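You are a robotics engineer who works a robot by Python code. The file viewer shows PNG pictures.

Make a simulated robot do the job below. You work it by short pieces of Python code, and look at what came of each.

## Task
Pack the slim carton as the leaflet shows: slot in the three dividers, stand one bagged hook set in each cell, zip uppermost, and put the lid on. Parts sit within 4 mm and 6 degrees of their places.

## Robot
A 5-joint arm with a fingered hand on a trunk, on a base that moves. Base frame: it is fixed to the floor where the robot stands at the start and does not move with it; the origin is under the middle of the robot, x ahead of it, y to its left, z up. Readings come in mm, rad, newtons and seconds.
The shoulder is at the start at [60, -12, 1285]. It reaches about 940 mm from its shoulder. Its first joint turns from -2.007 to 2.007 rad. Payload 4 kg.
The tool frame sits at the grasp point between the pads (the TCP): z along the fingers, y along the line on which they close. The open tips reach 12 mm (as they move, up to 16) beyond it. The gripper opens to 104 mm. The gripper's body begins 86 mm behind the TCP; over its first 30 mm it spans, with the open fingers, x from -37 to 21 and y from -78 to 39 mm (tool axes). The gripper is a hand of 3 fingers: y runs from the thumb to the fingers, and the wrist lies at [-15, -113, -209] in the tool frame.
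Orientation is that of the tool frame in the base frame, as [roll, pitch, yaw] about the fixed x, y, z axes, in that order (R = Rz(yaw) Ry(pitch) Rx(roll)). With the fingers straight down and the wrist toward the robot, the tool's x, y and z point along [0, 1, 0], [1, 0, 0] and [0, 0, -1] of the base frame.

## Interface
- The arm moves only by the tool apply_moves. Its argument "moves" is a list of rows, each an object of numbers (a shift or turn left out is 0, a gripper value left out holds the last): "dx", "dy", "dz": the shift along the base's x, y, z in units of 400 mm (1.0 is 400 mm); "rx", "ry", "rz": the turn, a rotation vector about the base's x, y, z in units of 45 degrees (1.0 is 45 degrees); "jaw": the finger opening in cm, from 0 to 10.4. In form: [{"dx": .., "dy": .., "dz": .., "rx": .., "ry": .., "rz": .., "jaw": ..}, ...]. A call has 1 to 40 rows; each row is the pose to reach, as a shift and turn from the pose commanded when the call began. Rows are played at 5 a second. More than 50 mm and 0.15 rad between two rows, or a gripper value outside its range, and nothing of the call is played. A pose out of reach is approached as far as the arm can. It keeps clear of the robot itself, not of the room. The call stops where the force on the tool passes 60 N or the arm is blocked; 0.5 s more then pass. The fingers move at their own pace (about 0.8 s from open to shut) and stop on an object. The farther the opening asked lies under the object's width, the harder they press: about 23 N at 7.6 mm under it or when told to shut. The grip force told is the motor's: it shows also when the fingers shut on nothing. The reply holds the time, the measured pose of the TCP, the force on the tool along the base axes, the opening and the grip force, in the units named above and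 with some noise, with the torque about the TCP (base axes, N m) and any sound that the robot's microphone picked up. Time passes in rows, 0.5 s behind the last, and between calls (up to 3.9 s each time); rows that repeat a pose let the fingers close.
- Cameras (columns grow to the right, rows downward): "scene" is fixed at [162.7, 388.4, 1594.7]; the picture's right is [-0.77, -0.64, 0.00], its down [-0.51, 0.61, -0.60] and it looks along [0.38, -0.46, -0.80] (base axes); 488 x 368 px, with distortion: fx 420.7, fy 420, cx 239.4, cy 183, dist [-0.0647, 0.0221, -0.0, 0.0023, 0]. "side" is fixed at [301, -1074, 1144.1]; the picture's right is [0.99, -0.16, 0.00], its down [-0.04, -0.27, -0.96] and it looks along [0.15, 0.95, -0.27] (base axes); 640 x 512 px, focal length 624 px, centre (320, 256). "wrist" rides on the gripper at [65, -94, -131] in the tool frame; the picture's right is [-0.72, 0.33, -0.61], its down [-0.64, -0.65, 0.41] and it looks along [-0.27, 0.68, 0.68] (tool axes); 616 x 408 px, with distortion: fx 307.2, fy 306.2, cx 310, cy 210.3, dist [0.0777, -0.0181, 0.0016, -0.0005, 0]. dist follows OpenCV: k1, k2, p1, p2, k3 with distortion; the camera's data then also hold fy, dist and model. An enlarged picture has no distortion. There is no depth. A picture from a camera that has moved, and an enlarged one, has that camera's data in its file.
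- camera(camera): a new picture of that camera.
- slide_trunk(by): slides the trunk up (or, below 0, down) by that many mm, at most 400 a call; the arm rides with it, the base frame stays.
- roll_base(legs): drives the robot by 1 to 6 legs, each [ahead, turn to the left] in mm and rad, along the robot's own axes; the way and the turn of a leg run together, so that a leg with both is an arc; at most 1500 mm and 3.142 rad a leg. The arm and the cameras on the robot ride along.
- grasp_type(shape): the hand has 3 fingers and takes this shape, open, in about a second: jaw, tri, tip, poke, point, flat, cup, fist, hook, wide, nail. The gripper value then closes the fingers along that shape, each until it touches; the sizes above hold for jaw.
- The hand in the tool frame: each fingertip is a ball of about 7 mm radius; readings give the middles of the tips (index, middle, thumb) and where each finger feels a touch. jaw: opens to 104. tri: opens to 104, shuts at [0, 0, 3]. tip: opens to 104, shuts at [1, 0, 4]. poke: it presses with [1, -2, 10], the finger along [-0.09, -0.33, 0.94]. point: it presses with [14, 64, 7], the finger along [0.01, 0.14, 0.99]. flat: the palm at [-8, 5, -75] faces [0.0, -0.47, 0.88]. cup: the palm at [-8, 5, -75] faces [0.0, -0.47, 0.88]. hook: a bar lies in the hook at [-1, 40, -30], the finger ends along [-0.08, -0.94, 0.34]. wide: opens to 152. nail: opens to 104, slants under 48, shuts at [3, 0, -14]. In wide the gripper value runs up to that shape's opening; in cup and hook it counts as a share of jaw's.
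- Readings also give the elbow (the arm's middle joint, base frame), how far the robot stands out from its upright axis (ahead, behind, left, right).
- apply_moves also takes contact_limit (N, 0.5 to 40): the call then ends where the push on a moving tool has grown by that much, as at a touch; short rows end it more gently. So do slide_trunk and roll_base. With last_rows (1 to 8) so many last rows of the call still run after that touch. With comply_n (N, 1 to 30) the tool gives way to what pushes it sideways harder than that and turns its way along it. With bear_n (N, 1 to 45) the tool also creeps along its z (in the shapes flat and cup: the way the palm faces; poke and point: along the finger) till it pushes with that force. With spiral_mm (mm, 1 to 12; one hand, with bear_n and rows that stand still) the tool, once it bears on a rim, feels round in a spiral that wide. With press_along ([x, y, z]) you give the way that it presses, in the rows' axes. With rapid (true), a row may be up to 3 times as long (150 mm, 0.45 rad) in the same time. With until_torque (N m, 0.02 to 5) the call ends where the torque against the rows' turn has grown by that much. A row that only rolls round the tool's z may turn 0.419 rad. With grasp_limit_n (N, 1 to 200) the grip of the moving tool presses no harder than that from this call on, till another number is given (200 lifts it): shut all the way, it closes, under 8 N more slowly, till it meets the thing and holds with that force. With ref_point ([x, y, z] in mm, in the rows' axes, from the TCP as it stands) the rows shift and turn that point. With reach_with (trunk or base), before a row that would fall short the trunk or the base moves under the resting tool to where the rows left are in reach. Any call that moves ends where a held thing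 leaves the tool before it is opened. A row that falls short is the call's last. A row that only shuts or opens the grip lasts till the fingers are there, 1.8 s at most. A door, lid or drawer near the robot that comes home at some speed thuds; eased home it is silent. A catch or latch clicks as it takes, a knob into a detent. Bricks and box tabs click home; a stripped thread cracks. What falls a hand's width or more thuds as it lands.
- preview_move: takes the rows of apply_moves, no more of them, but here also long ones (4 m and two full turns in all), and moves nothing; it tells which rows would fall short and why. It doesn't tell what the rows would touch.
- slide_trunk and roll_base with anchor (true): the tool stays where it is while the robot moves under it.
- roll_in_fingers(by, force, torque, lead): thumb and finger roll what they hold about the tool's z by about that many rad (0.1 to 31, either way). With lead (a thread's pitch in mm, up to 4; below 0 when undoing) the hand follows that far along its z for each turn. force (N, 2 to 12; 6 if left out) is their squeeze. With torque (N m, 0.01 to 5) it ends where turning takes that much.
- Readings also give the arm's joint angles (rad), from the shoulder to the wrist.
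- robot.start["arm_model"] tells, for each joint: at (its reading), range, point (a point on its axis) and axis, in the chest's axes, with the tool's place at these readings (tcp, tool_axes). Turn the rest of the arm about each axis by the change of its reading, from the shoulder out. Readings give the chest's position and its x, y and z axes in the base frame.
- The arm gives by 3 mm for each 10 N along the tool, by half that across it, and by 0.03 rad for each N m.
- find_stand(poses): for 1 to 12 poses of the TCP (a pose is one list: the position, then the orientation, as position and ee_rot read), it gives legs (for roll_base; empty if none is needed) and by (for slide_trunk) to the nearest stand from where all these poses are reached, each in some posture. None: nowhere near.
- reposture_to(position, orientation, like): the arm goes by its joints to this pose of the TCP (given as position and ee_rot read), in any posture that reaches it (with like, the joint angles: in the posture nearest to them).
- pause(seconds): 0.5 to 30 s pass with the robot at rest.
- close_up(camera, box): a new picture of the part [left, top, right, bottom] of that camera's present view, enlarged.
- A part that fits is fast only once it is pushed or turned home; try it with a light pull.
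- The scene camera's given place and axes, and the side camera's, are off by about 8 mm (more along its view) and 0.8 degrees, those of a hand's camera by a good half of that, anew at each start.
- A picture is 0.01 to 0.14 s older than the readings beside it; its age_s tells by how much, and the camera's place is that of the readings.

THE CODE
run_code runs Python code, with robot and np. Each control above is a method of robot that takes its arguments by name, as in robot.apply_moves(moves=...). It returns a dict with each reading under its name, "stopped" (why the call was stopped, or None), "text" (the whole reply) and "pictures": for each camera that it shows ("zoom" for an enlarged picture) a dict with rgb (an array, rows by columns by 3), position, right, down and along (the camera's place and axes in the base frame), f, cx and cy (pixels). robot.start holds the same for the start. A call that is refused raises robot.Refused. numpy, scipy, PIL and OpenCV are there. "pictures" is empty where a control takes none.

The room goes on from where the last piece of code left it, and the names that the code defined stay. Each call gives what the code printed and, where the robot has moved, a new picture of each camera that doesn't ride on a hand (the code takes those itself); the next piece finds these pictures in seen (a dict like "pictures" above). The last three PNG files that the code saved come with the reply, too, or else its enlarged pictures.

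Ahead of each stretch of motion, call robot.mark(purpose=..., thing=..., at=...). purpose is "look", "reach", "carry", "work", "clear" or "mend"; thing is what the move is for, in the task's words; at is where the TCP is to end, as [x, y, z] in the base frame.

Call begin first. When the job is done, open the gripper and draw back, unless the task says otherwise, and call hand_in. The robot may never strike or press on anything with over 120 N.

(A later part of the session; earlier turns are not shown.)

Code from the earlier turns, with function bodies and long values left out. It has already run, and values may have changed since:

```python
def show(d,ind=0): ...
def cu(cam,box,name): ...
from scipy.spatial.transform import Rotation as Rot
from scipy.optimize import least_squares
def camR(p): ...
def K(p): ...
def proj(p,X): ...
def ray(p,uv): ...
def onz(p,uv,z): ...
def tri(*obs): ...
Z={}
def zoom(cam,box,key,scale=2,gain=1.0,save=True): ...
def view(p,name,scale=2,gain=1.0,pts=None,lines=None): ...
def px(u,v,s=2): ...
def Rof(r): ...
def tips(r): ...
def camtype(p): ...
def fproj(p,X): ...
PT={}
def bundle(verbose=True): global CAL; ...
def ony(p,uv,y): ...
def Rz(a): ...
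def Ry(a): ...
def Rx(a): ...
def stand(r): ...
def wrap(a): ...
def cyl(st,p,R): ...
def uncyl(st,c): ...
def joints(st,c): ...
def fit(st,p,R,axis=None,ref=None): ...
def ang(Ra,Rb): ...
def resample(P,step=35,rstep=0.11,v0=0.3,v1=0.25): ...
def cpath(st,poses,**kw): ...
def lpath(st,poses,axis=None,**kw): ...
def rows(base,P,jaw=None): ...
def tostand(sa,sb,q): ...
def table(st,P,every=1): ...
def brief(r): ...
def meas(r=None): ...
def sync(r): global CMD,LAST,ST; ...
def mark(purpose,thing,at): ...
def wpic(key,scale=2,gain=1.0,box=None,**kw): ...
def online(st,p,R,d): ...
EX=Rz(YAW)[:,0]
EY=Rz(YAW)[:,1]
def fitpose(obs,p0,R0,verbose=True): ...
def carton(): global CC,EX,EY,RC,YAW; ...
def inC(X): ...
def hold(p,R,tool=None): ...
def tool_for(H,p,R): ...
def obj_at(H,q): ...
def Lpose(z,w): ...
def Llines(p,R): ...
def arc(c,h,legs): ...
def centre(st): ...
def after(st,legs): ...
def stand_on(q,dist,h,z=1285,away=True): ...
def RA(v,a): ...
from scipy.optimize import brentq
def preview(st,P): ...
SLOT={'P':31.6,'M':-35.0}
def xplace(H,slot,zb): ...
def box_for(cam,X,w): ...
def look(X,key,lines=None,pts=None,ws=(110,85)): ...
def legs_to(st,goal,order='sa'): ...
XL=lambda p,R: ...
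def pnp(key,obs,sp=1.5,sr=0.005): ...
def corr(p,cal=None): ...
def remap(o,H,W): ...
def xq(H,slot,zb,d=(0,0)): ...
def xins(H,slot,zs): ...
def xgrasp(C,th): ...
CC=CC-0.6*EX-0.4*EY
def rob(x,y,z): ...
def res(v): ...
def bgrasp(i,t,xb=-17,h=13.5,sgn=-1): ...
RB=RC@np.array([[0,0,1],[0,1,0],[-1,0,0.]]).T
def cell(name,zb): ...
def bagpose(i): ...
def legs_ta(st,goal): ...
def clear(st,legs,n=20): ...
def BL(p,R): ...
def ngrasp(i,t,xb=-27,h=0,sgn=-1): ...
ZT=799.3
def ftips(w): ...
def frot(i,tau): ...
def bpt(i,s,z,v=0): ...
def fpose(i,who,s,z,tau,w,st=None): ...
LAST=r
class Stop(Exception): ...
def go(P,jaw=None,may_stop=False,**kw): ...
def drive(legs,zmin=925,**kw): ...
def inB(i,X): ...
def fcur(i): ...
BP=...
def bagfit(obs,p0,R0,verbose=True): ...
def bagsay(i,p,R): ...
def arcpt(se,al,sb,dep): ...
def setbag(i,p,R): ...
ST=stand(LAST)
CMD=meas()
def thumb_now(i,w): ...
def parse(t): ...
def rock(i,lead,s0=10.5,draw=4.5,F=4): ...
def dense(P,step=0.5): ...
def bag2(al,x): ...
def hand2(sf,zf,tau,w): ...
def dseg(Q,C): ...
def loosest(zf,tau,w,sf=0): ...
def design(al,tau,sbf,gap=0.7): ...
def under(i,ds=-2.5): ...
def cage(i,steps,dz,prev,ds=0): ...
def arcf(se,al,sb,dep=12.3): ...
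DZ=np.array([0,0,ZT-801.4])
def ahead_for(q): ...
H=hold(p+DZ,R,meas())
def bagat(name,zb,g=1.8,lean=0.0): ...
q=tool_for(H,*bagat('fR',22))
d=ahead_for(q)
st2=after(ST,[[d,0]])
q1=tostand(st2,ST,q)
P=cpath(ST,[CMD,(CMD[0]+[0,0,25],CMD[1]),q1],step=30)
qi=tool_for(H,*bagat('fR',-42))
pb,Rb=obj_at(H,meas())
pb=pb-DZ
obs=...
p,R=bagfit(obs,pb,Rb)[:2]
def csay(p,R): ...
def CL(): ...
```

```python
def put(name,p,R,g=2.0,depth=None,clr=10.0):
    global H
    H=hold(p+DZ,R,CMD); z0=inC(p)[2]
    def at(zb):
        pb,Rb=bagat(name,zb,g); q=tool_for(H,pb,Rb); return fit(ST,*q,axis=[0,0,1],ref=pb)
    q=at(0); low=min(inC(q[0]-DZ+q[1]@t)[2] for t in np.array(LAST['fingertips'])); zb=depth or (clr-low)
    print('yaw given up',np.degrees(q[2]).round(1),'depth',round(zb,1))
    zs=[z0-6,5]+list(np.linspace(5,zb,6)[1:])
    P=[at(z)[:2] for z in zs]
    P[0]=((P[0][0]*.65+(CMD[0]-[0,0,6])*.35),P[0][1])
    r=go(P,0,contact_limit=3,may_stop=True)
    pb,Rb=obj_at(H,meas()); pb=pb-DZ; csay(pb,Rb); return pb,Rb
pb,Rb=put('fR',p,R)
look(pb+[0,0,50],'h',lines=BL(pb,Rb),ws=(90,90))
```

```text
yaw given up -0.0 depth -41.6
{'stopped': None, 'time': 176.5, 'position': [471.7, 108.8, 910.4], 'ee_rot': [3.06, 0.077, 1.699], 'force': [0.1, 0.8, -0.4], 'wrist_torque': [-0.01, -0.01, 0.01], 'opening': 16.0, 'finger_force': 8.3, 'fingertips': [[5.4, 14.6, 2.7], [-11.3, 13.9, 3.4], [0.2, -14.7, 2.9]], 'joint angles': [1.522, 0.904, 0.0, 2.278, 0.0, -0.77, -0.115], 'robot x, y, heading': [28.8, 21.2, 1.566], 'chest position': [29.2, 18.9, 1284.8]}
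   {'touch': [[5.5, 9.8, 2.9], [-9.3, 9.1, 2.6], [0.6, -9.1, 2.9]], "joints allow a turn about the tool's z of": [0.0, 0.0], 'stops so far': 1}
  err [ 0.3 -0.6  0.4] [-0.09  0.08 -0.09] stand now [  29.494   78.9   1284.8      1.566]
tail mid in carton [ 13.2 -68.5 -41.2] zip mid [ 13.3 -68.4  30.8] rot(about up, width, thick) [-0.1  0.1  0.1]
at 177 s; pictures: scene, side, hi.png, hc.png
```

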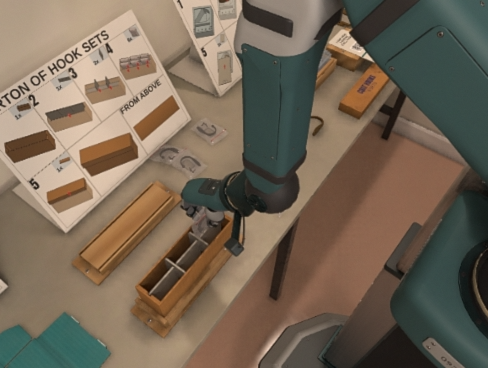

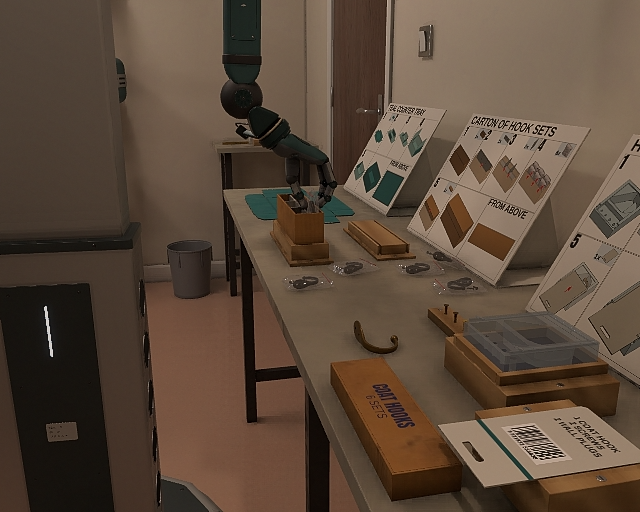

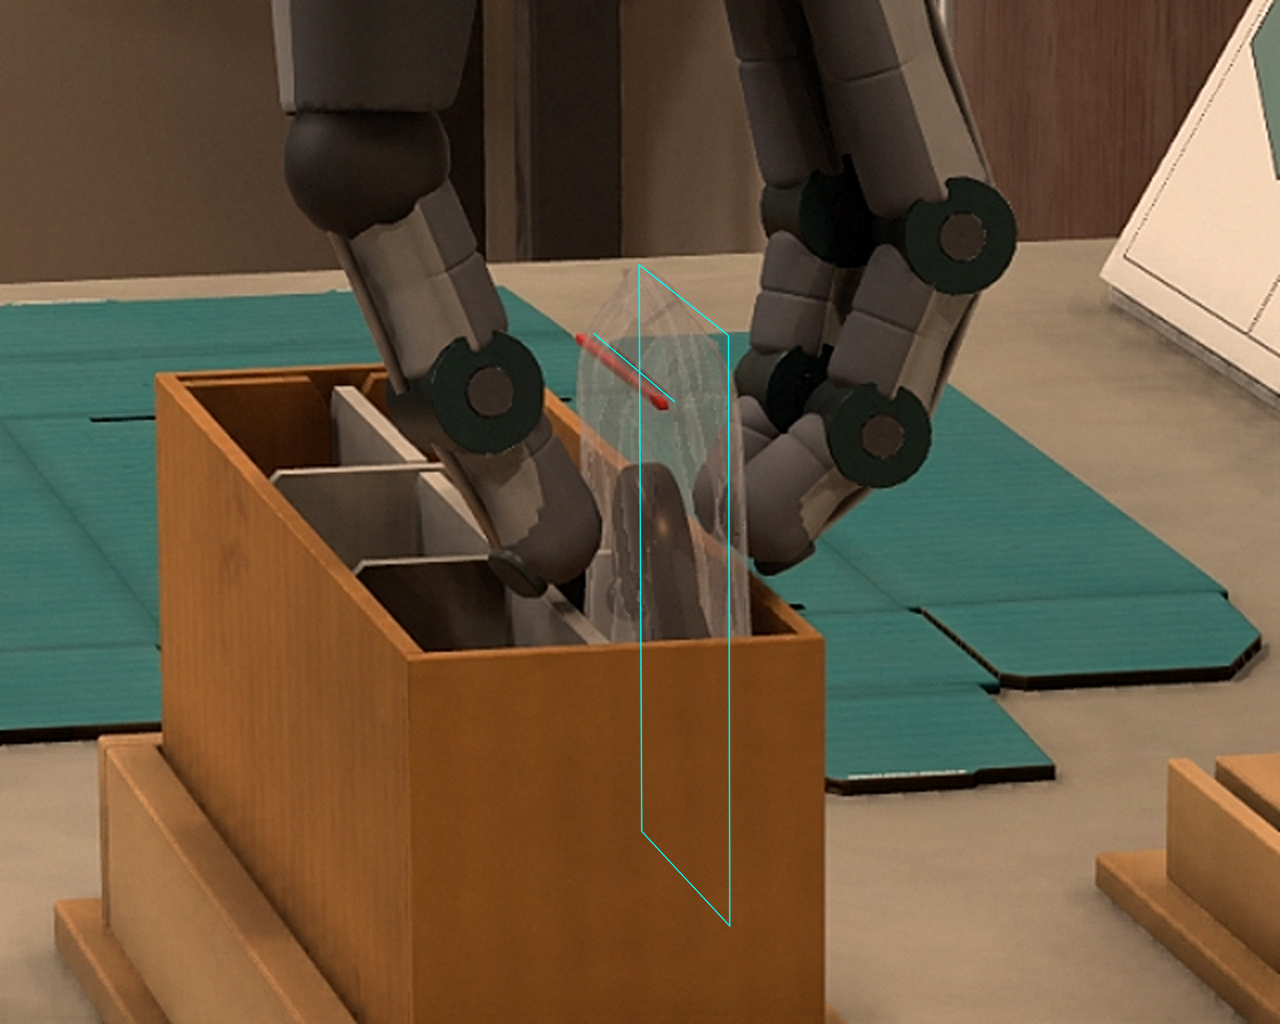

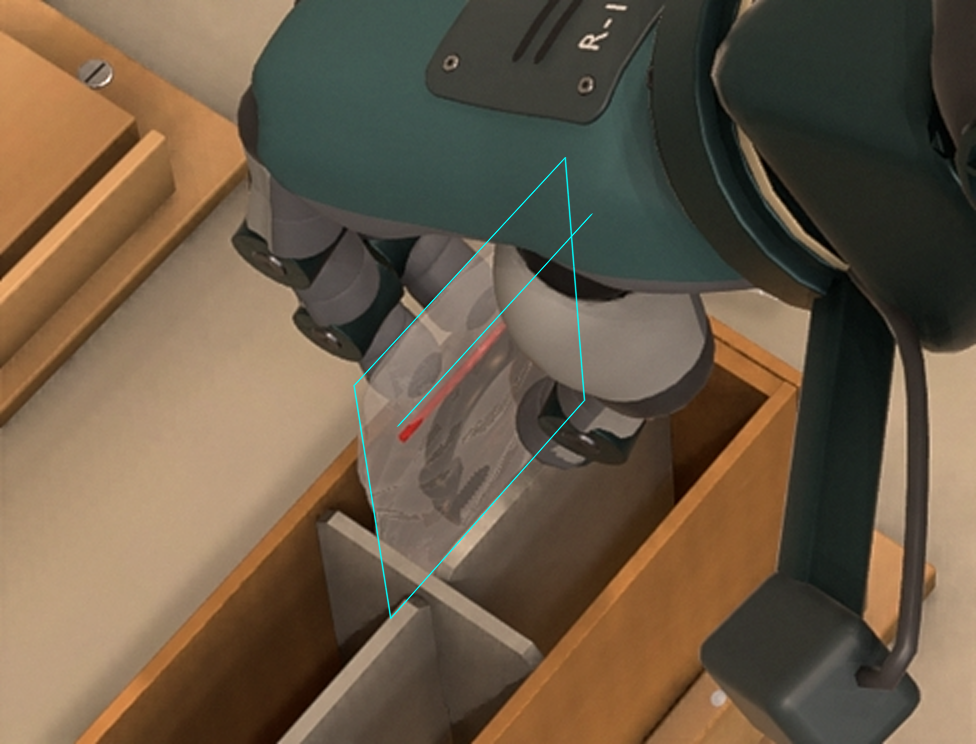

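```python
mark('clear','bagged hook set',CMD[0]+[0,0,45])
p0,R0=CMD
r=go([(p0,R0),(p0,R0),(p0+[0,0,12],R0),(p0+[0,0,40],R0)],[26,26,36,50],may_stop=True)
print(r['text'].split('\n')[-3:])
look(cell('fR',-15),'h',ws=(70,60))
wpic('hw',2,1.2)
```

```text
{'stopped': None, 'time': 178.4, 'position': [470.9, 108.9, 948.6], 'ee_rot': [3.06, 0.077, 1.701], 'force': [0.6, 1.5, 0.3], 'wrist_torque': [-0.04, -0.02, 0.02], 'opening': 48.9, 'finger_force': 0.0, 'fingertips': [[6.0, 31.9, 4.4], [-11.4, 31.9, 3.9], [1.3, -32.9, 2.8]], 'joint angles': [1.522, 0.771, 0.0, 2.34, 0.0, -0.702, -0.115], 'robot x, y, heading': [28.8, 21.2, 1.566], 'chest position': [29.0, 18.9, 1284.7]}
   {"joints allow a turn about the tool's z of": [0.0, 0.0], 'stops so far': 1}
  err [-0.5 -0.5 -1.4] [-0.09  0.08  0.03] stand now [  29.294   78.9   1284.7      1.566]
['chest position: [29.0, 18.9, 1284.7]', 'chest axes: [[0.0049, 1.0, 0.0], [-1.0, 0.0049, 0.0], [0.0, 0.0, 1.0]]', 'stops so far: 1']
at 178 s; pictures: scene, side, hi.png, hc.png, hw.png
```

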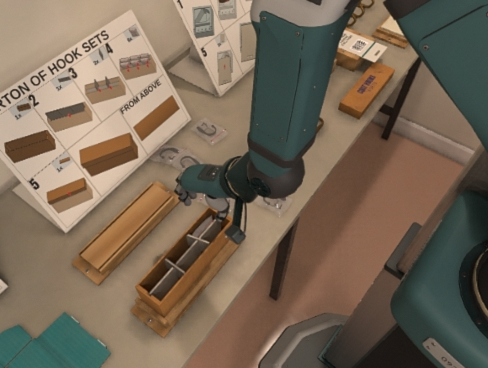

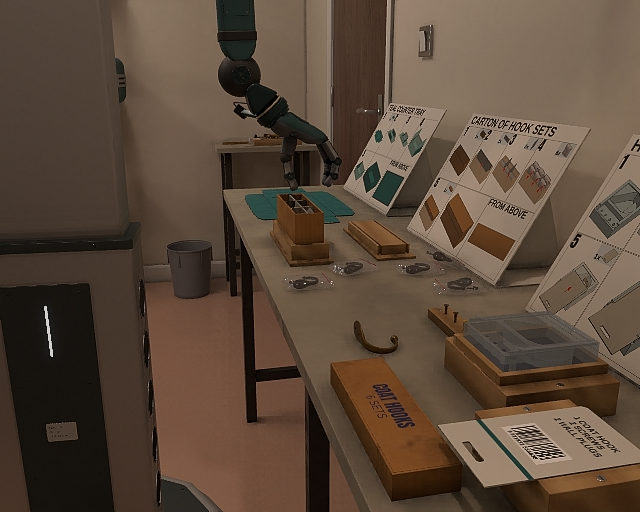

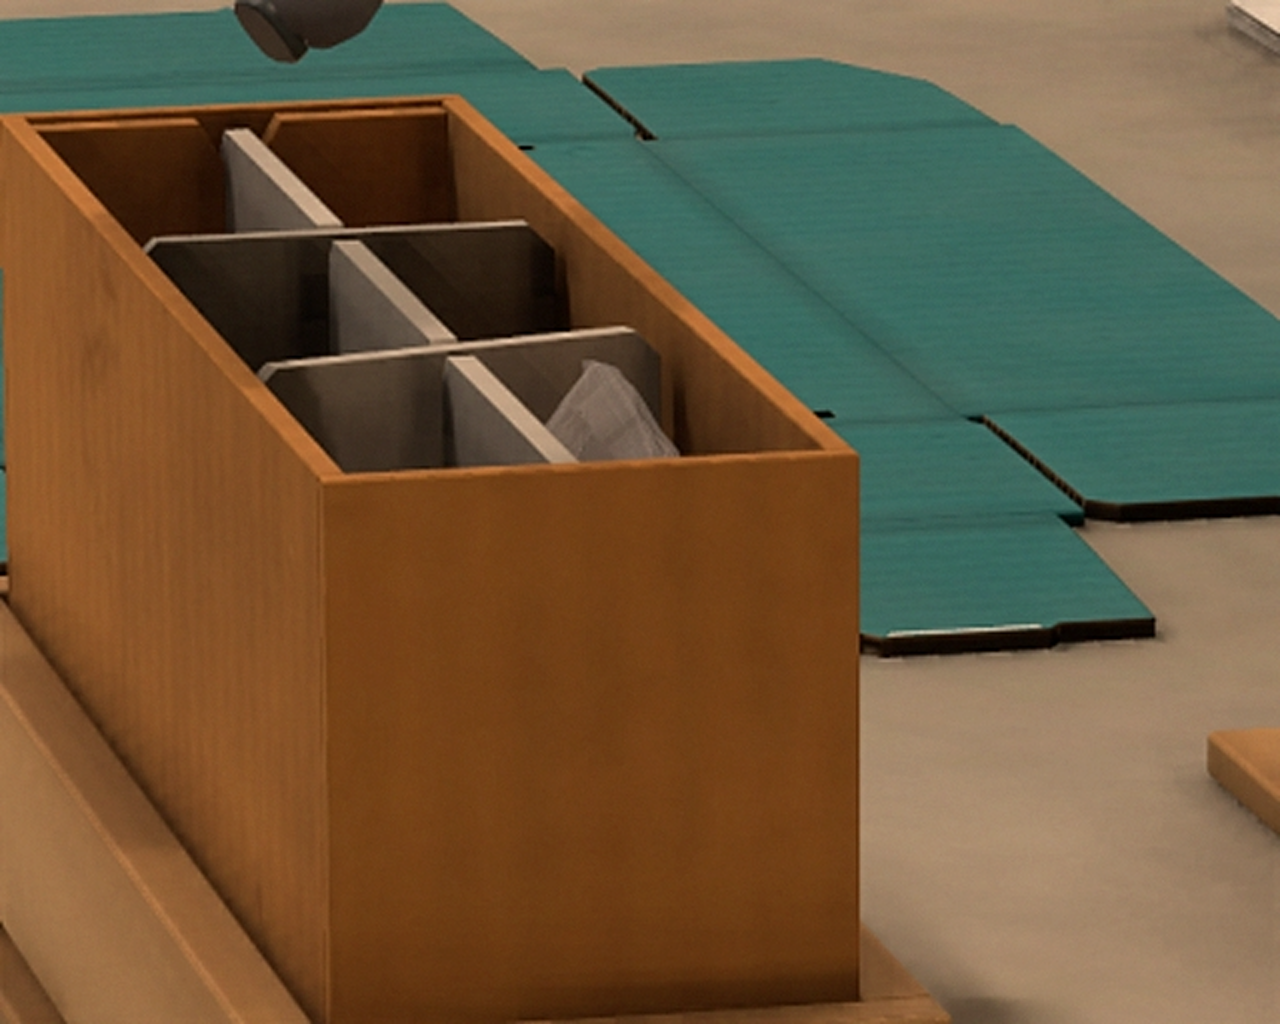

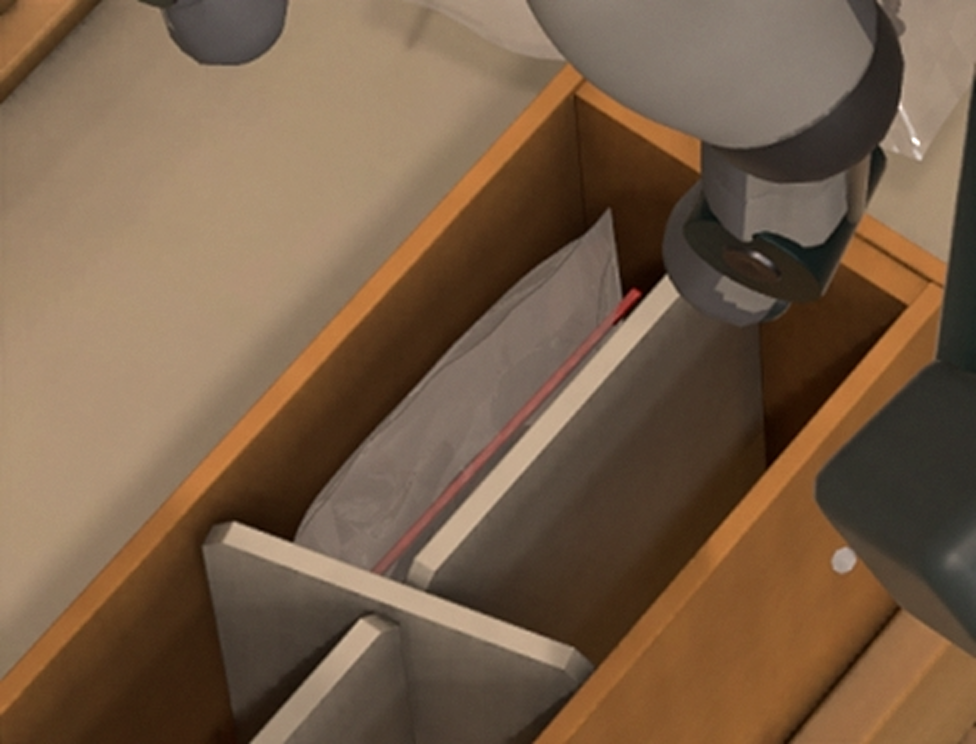

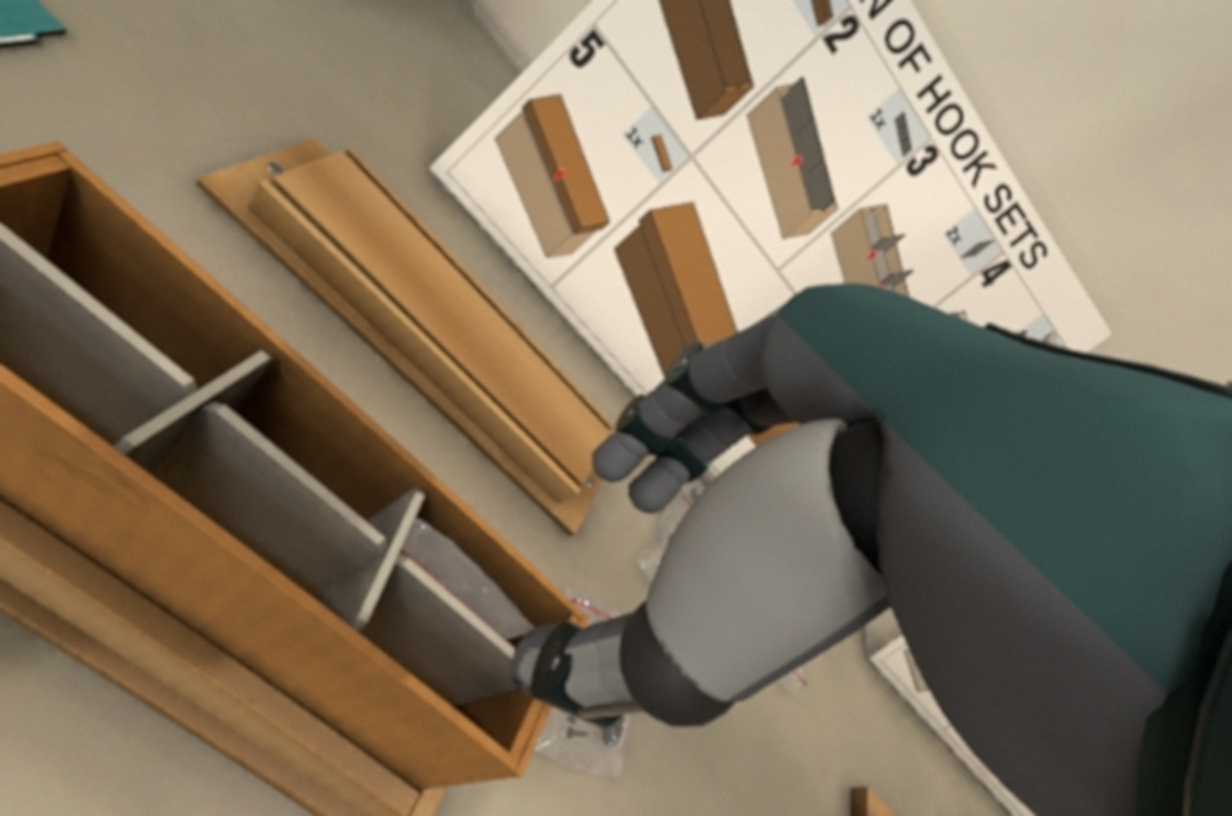

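```python
def onC(key,u,v,zc):
    C=corr(Z[key]); uu,vv=px(u,v); d=np.array(C['along'])+np.array(C['right'])*(uu-C['cx'])/C['f']+np.array(C['down'])*(vv-C['cy'])/C['f']
    o=np.array(C['position']); return inC(o+d*(CC[2]+zc-o[2])/d[2])
a,b=onC('hc',226,531,-1.8),onC('hc',566,654,-1.8); print(a,b,np.degrees(np.arctan2((a-b)[1],(a-b)[0])))
a,b=onC('hi',272,366,-1.8),onC('hi',630,330,-1.8); print(a,b,np.degrees(np.arctan2((b-a)[1],(b-a)[0])))
for z in (-6.5,): print('em',onC('hc',610,207,z),'ep',onC('hi',585,362,z))
for z in (-15.5,): print('zm',onC('hc',637,291,z),onC('hc',378,572,z))
pb,Rb=bagat('fR',-87.5,2); pb=pb-DZ
view(corr(Z['hc']),'hc',2,1.3,lines=BL(pb,Rb)+CL()); view(corr(Z['hi']),'hi',2,1.8,lines=BL(pb,Rb)+CL())
```

```text
[ 20.772 -27.931  -1.8  ] [-20.905 -38.53   -1.8  ] 14.26850396935131
[-21.409 -39.418  -1.8  ] [ 20.499 -29.582  -1.8  ] 13.208070028895273
em [ 14.043 -91.12   -6.5  ] ep [ 16.757 -23.201  -6.5  ]
zm [  7.804 -87.832 -15.5  ] [  8.725 -39.438 -15.5  ]
at 178 s; pictures: hc.png, hi.png
```

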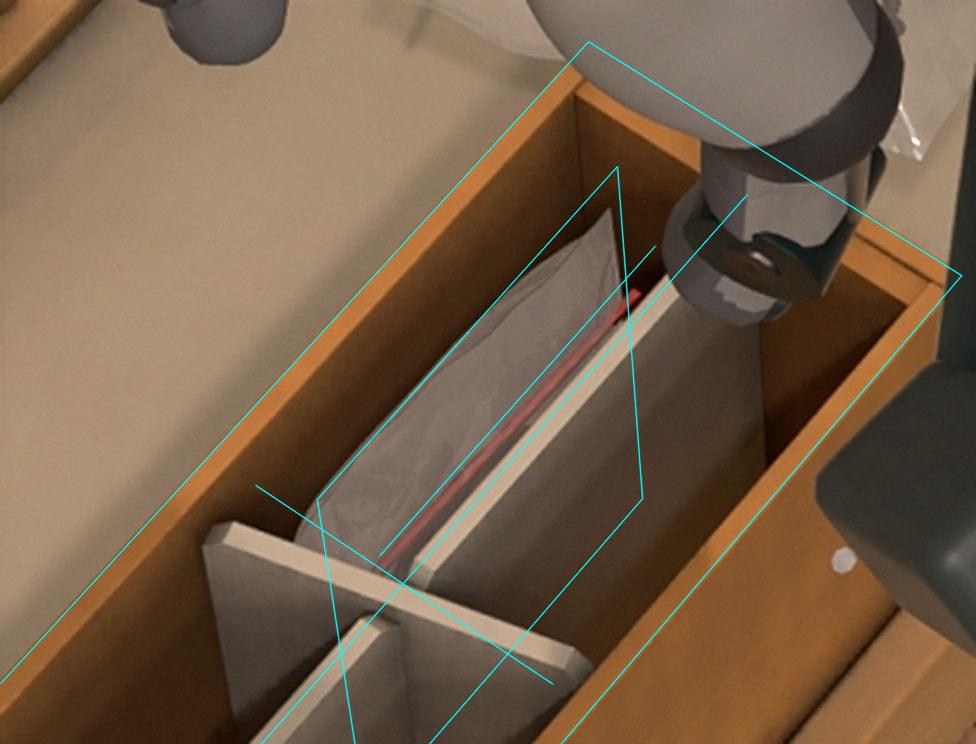

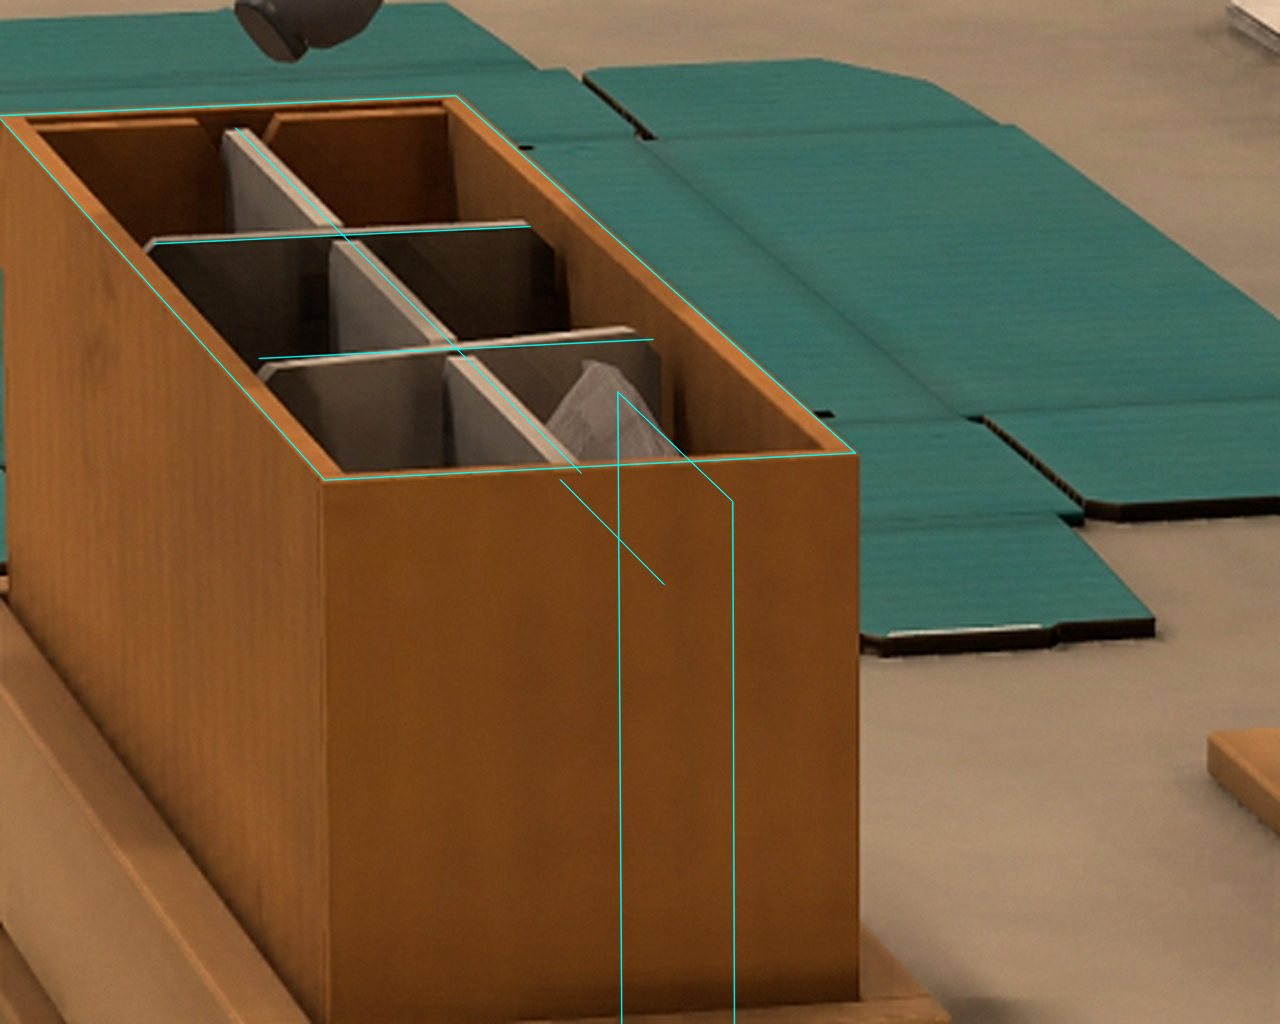

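```python
wpic('hw',2,1.5,box=[165,235,295,345])
look(cell('fR',-8),'h',ws=(45,50))
print([k for k in PT])
```

```text
['c_top_pp', 'c_top_mp', 'c_top_pm', 'c_top_mm', 'c_base_mp', 'c_base_mm', 'r_base_mp', 'r_base_mm', 'r_base_pm', 'r_screw_m', 'L_top_p', 'L_top_m', 'L_slot_p', 'L_slot_m', 'A_top_p', 'A_top_m', 'B_top_p', 'B_top_m', 'A_slot', 'B_slot', 'b1_zp', 'b1_zm', 'b1_ball', 'b2_zp', 'b2_zm', 'b2_ball', 'b3_zp', 'b3_zm', 'b3_ball', 'b4_zp', 'b4_zm', 'b4_ball', 'b5_zp', 'b5_zm', 'b5_ball', 'b6_zp', 'b6_zm', 'b6_ball', 'b5_c1', 'b6_c1', 'b6_c2', 'b6_c3', 'b4_c1', 'b4_c2', 'lid_top_mp', 'lid_top_pp', 'lid_bot_mp', 'lid_top_mm', 'lid_bot_mm', 'lid_top_pm', 'lid_bot_pm', 'lid_bot_pp', 'c_bot_mm', 'c_bot_pm', 'c_base_pm', 'c_base_pp', 'r_bot_mm', 'r_bot_pm', 'r_base_pp', 'r_screw_p', 'c_screw_p']
at 178 s; pictures: hw.png, hi.png, hc.png
```

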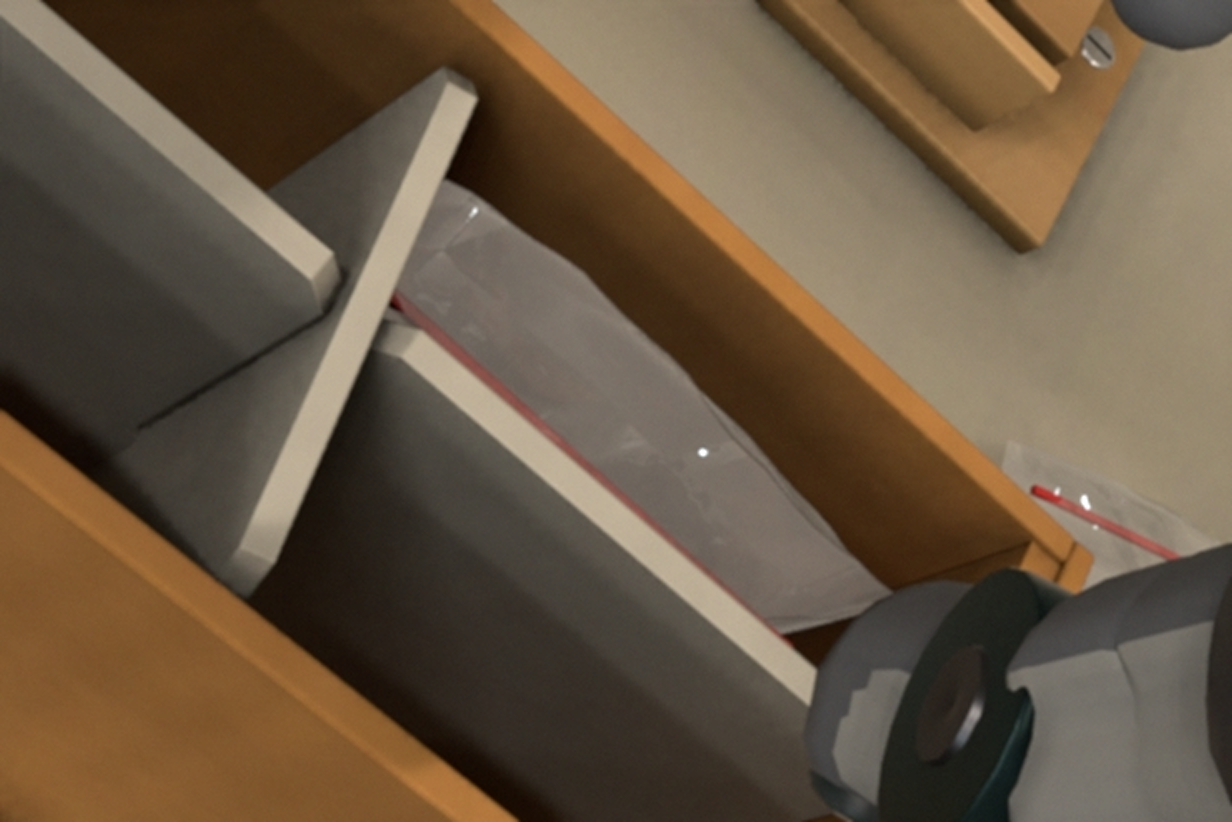

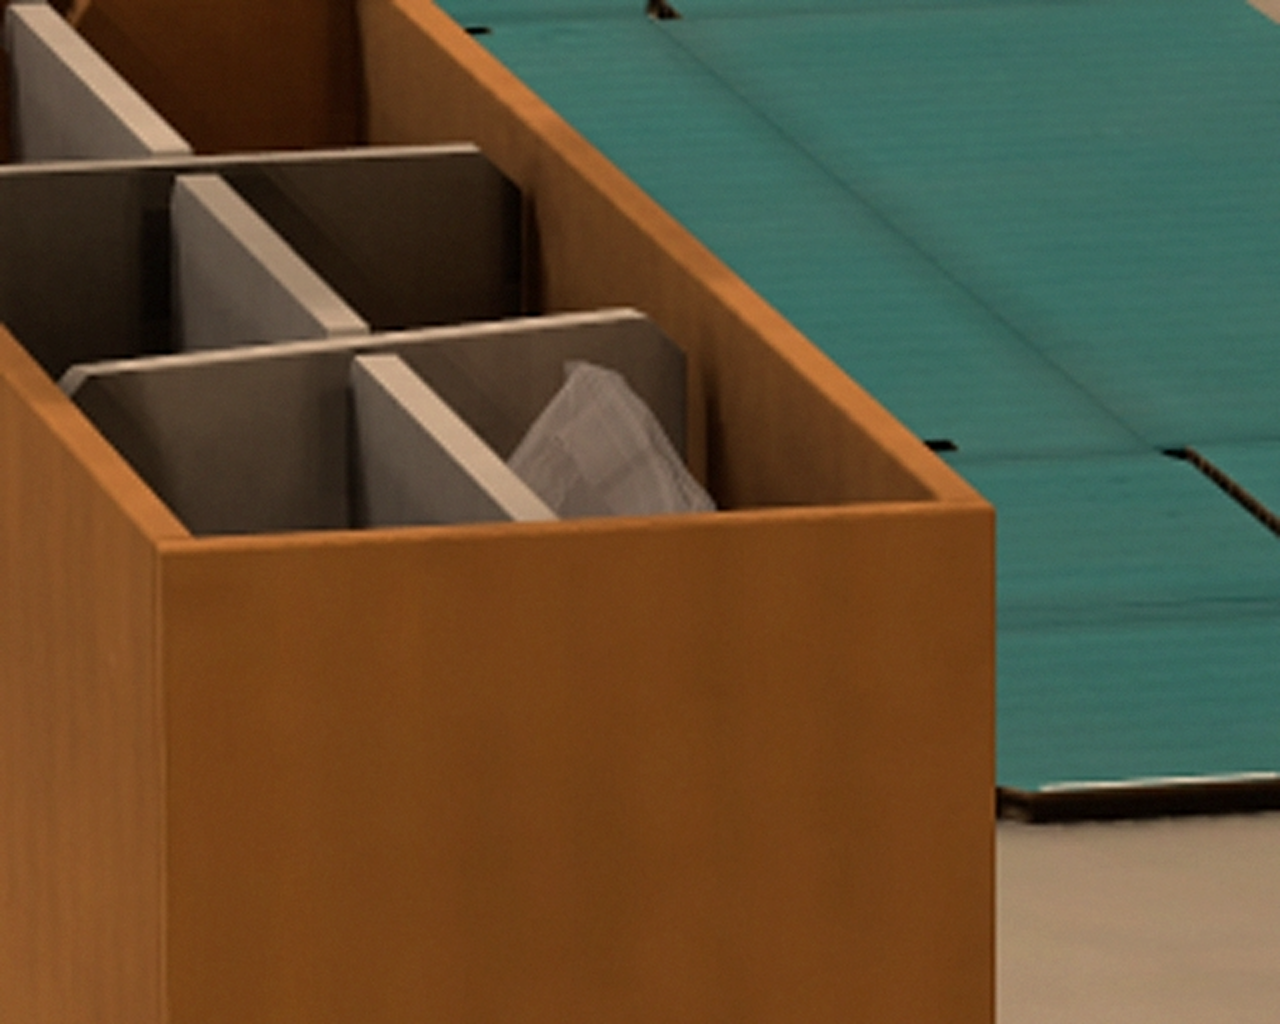

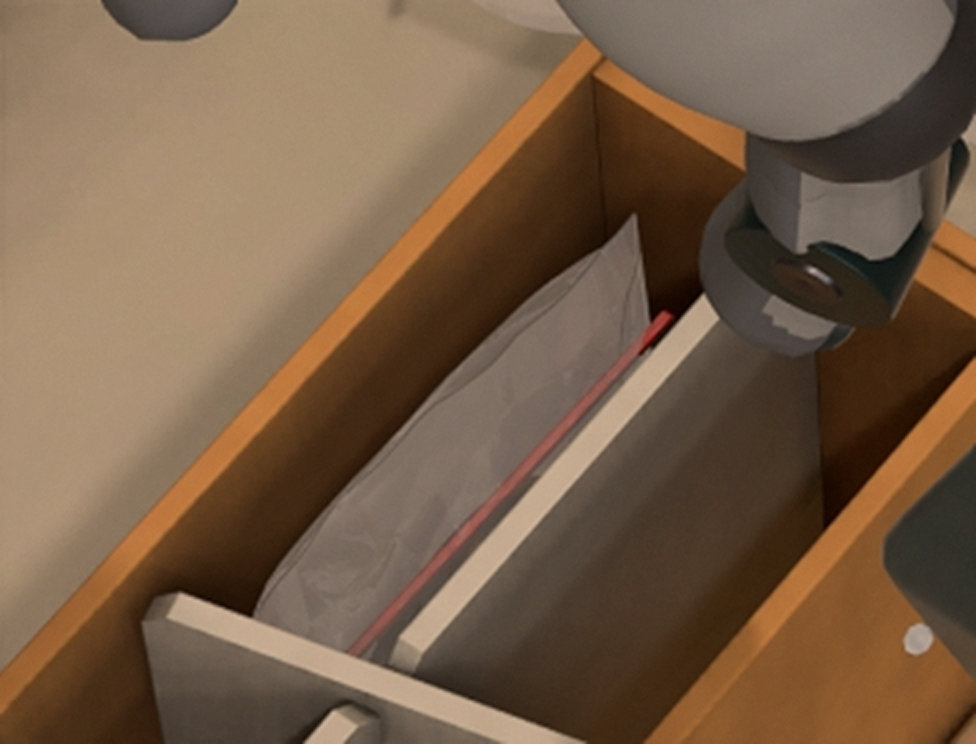

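```python
print({k:inC(PT[k]).round(1) for k in ('c_top_pm','c_top_mm','r_screw_m','r_base_mm','r_base_pm')})
Mf=onC('hc',170,603,-1.8); print(Mf)
wc=lambda v:CC+RC@np.array(v,float)
pnp('hw',[('r_screw_m',1097,48),('r_base_mm',1040,246),(wc([28.1,-105.15,0]),1090,552),(wc([20.7,-28.6,-1.8]),461,80),(wc([-21,-38.9,-1.8]),255,556)])
def fit2(pts,lines,p0,R0,floor=None):
    C={a:corr(Z[a]) for a in set([o[1] for o in pts]+[o[0] for o in lines])}
    def res(x):
        R=Rot.from_rotvec(x[3:]).as_matrix()@R0; p=p0+x[:3]; r=[]
        for k,a,u,v in pts:
            uv,d=fproj(C[a],p+R@np.array(BP[k],float)); r+=list((uv-px(u,v))*d/C[a]['f'])
        for a,u,v in lines:
            A,d=fproj(C[a],p+R@np.array(BP['zp'],float));B,_=fproj(C[a],p+R@np.array(BP['zm'],float)); t=(B-A)/np.linalg.norm(B-A); w=np.array(px(u,v))-A
            r.append((t[0]*w[1]-t[1]*w[0])*d/C[a]['f'])
        if floor is not None: r.append(0.5*(min(inC(p+R@np.array(BP[k]))[2] for k in('tp','tm'))-floor))
        r+=list(x[3:]*2)
        return np.array(r)
    s=least_squares(res,np.zeros(6),x_scale=[1,1,1,.01,.01,.01]); print('res',s.fun[:-3].round(1))
    return p0+s.x[:3],Rot.from_rotvec(s.x[3:]).as_matrix()@R0
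p,R=fit2([('zm','hc',668,314),('em','hc',635,213),('ep','hi',568,362)],[('hc',352,652),('hwp',395,300),('hwp',790,642)],pb,Rb)
csay(p,R); print([inC(p+R@np.array(BP[k])).round(1) for k in BP])
view(Z['hwp'],'hw',2,1.5,lines=BL(p,R)+CL())
```

```text
{'c_top_pm': array([  27.8, -104.8,   -0. ]), 'c_top_mm': array([ -28.6, -104.7,   -0.1]), 'r_screw_m': array([ 169. , -122. ,  -90.3]), 'r_base_mm': array([ 129.4, -129.4,  -91.1]), 'r_base_pm': array([ 208.5, -129.5,  -91.1])}
[ 20.841 -27.965  -1.8  ]
pnp [-1.3 -0.1 -1. ] [-0.04 -0.19 -0.01] [0.5 0.1 0.2 0.7 0.4]
res [ 0.  -0.  -0.1 -0.1 -0.1  0.   0.1  0.1 -0.2]
tail mid in carton [ 13.9 -68.3 -81.7] zip mid [  9.5 -58.1 -10.5] rot(about up, width, thick) [-4.5 -3.8  8. ]
[array([  8.8, -31.7, -14.3]), array([  4.4, -84. ,  -7.1]), array([ 13. , -47.6, -46.9]), array([ 20.4, -40.4, -85.4]), array([ 15.7, -96.3, -77.6]), array([ 15.2, -29.9,  -4.9]), array([ 10.5, -86.9,   2.3])]
at 178 s; pictures: hw.png
```

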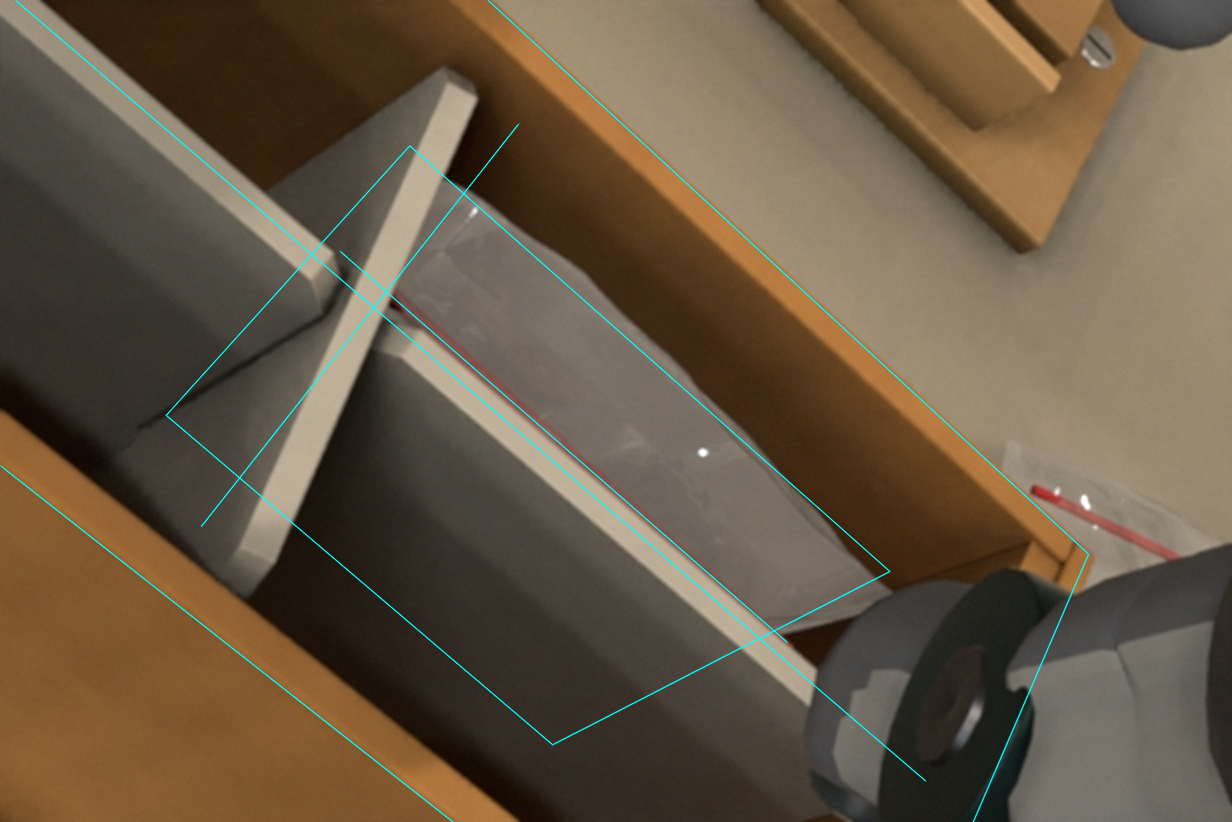

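```python
def fit2(pts,lines,p0,R0,floor=None,wl=1):
    C={a:corr(Z[a]) for a in set([o[1] for o in pts]+[o[1] for o in lines])}
    E={'z':('zp','zm'),'e':('ep','em'),'m':('em','tm'),'p':('ep','tp'),'t':('tp','tm')}
    def res(x):
        R=Rot.from_rotvec(x[3:]).as_matrix()@R0; p=p0+x[:3]; r=[]
        for k,a,u,v in pts:
            uv,d=fproj(C[a],p+R@np.array(BP[k],float)); r+=list((uv-px(u,v))*d/C[a]['f'])
        for k,a,u,v in lines:
            A,d=fproj(C[a],p+R@np.array(BP[E[k][0]],float));B,_=fproj(C[a],p+R@np.array(BP[E[k][1]],float)); t=(B-A)/np.linalg.norm(B-A); w=np.array(px(u,v))-A
            r.append((t[0]*w[1]-t[1]*w[0])*d/C[a]['f']*(1 if k=='z' else .6))
        if floor is not None: r.append(0.5*(min(inC(p+R@np.array(BP[k]))[2] for k in('tp','tm'))-floor))
        r+=list(x[3:]*4)
        return np.array(r)
    s=least_squares(res,np.zeros(6),x_scale=[1,1,1,.01,.01,.01]); print('res',s.fun[:-3].round(1))
    return p0+s.x[:3],Rot.from_rotvec(s.x[3:]).as_matrix()@R0
p,R=fit2([('zm','hc',668,314),('em','hc',635,213),('ep','hi',568,362)],[('z','hc',352,652),('z','hwp',395,300),('z','hwp',790,642),('m','hwp',885,597),('e','hi',705,510)],pb,Rb)
csay(p,R); print([inC(p+R@np.array(BP[k])).round(1) for k in BP])
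view(Z['hwp'],'hw',2,1.5,lines=BL(p,R)+CL()); view(corr(Z['hi']),'hi',2,1.8,lines=BL(p,R)+CL())
```

```text
res [-0.3 -0.  -0.  -0.3 -0.  -0.   0.  -0.  -0.6 -0.1  0.3]
tail mid in carton [ 16.  -62.8 -84.5] zip mid [ 10.5 -59.7 -12.8] rot(about up, width, thick) [-2.1 -4.4  2.4]
[array([  8.6, -33.1, -14.1]), array([  6.6, -86.1, -12. ]), array([ 13.8, -45.6, -48. ]), array([ 21.2, -34.4, -85.5]), array([ 19. , -91. , -83.2]), array([ 14.9, -32. ,  -4.4]), array([ 12.7, -89.5,  -2.8])]
at 178 s; pictures: hw.png, hi.png
```

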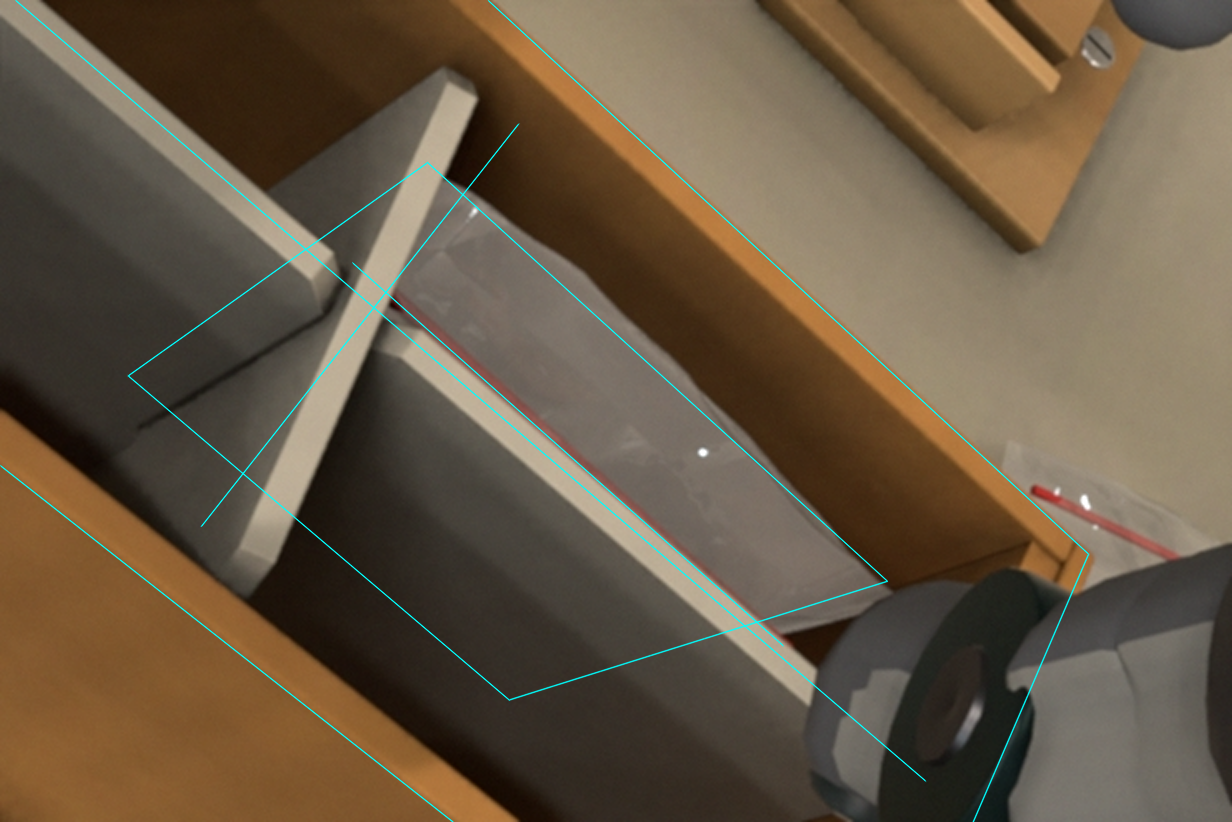

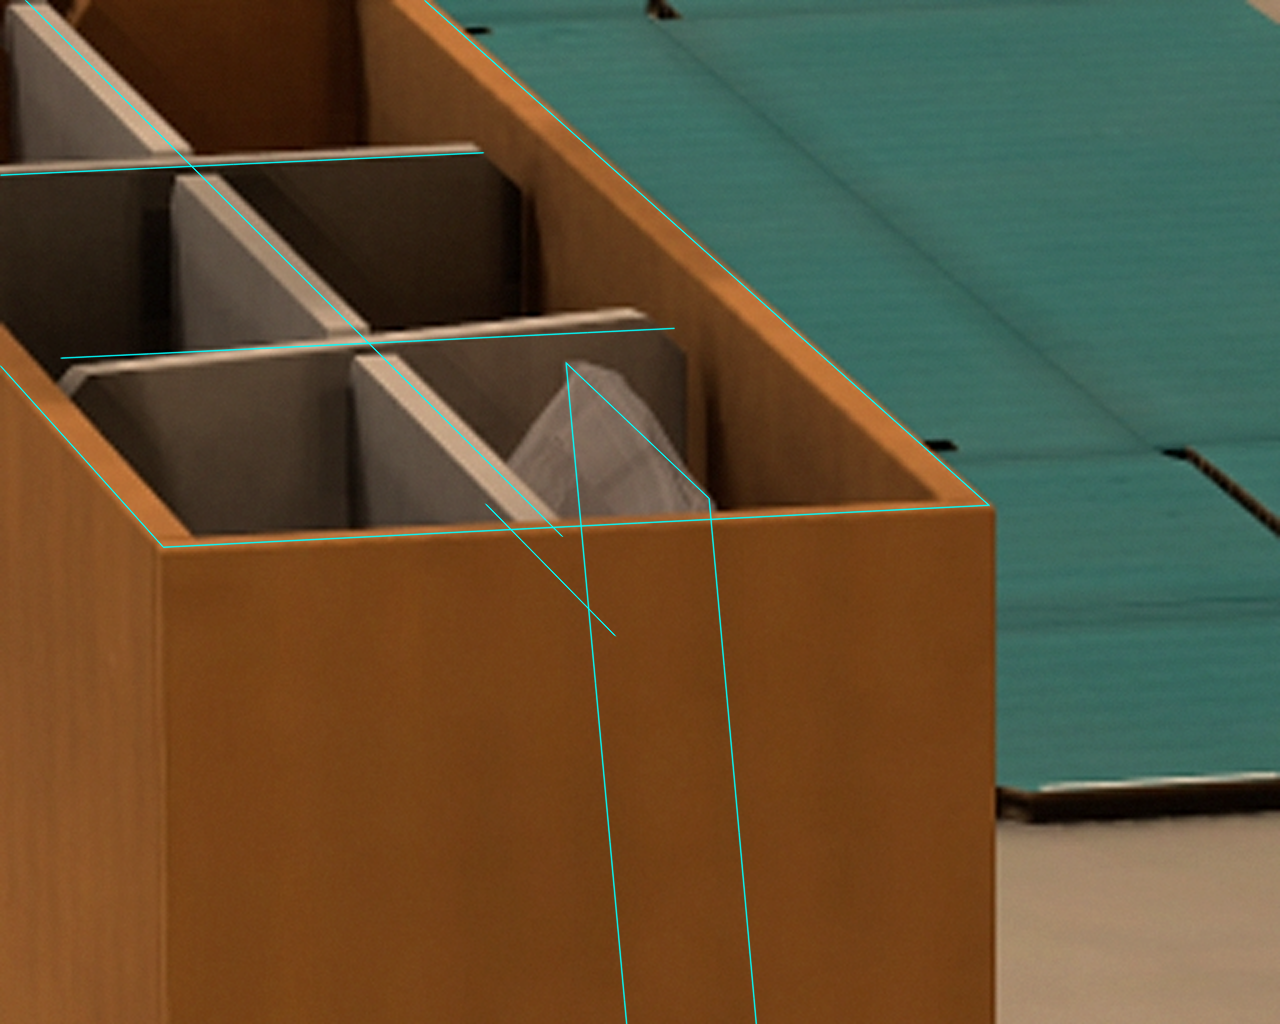

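```python
p,R=bagpose(2)
look(p+R@[70,25,0],'h',lines=BL(p,R)+BL(*bagpose(1)),ws=(115,85))
def sdrive(q,xs,h=np.pi/2):
    "S-curve (or one straight) to the stand with shoulder x=xs and heading h from where q is feasible"
    dh=wrap(h-ST[3])
    mk=lambda x:[[x[0]/2,x[1]+dh/2],[x[0]/2,-x[1]+dh/2]]
    s=least_squares(lambda x:[after(ST,mk(x))[0]-xs,300*cyl(after(ST,mk(x)),*q)[1]],[ahead_for(q),0.01],x_scale=[100,.1]); return mk(s.x)
q=fpose(2,'f',40,35,np.radians(6),30)
legs=sdrive(q,-5); st2=after(ST,legs); print(legs,st2,clear(ST,legs))
P=[fpose(2,'t',11,26,np.radians(6),73,st2)]+[fpose(2,'f',sf,zf,np.radians(tau),w,st2) for sf,zf,tau,w in [(54,22,10,34),(44,31,.5,32),(22,53,2,20)]]
preview(st2,P); print([cyl(st2,*k)[0].round(2) for k in P])
```

```text
[[np.float64(-102.25872636269587), np.float64(-0.32923830058680925)], [np.float64(-102.25872636269587), np.float64(0.33413826137104097)]] [  -5.    -122.204 1284.824    1.571] (88, 203)
1 lead rows; every row is in reach
[array([   0.09,  372.72, 1043.41,    2.6 ,   -0.  ]), array([   0.09,  364.08, 1055.11,    2.67,   -0.  ]), array([   0.09,  317.84, 1044.67,    2.5 ,   -0.  ]), array([   0.09,  307.49, 1069.91,    2.53,   -0.  ])]
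at 178 s; pictures: scene, side, hi.png, hc.png
```

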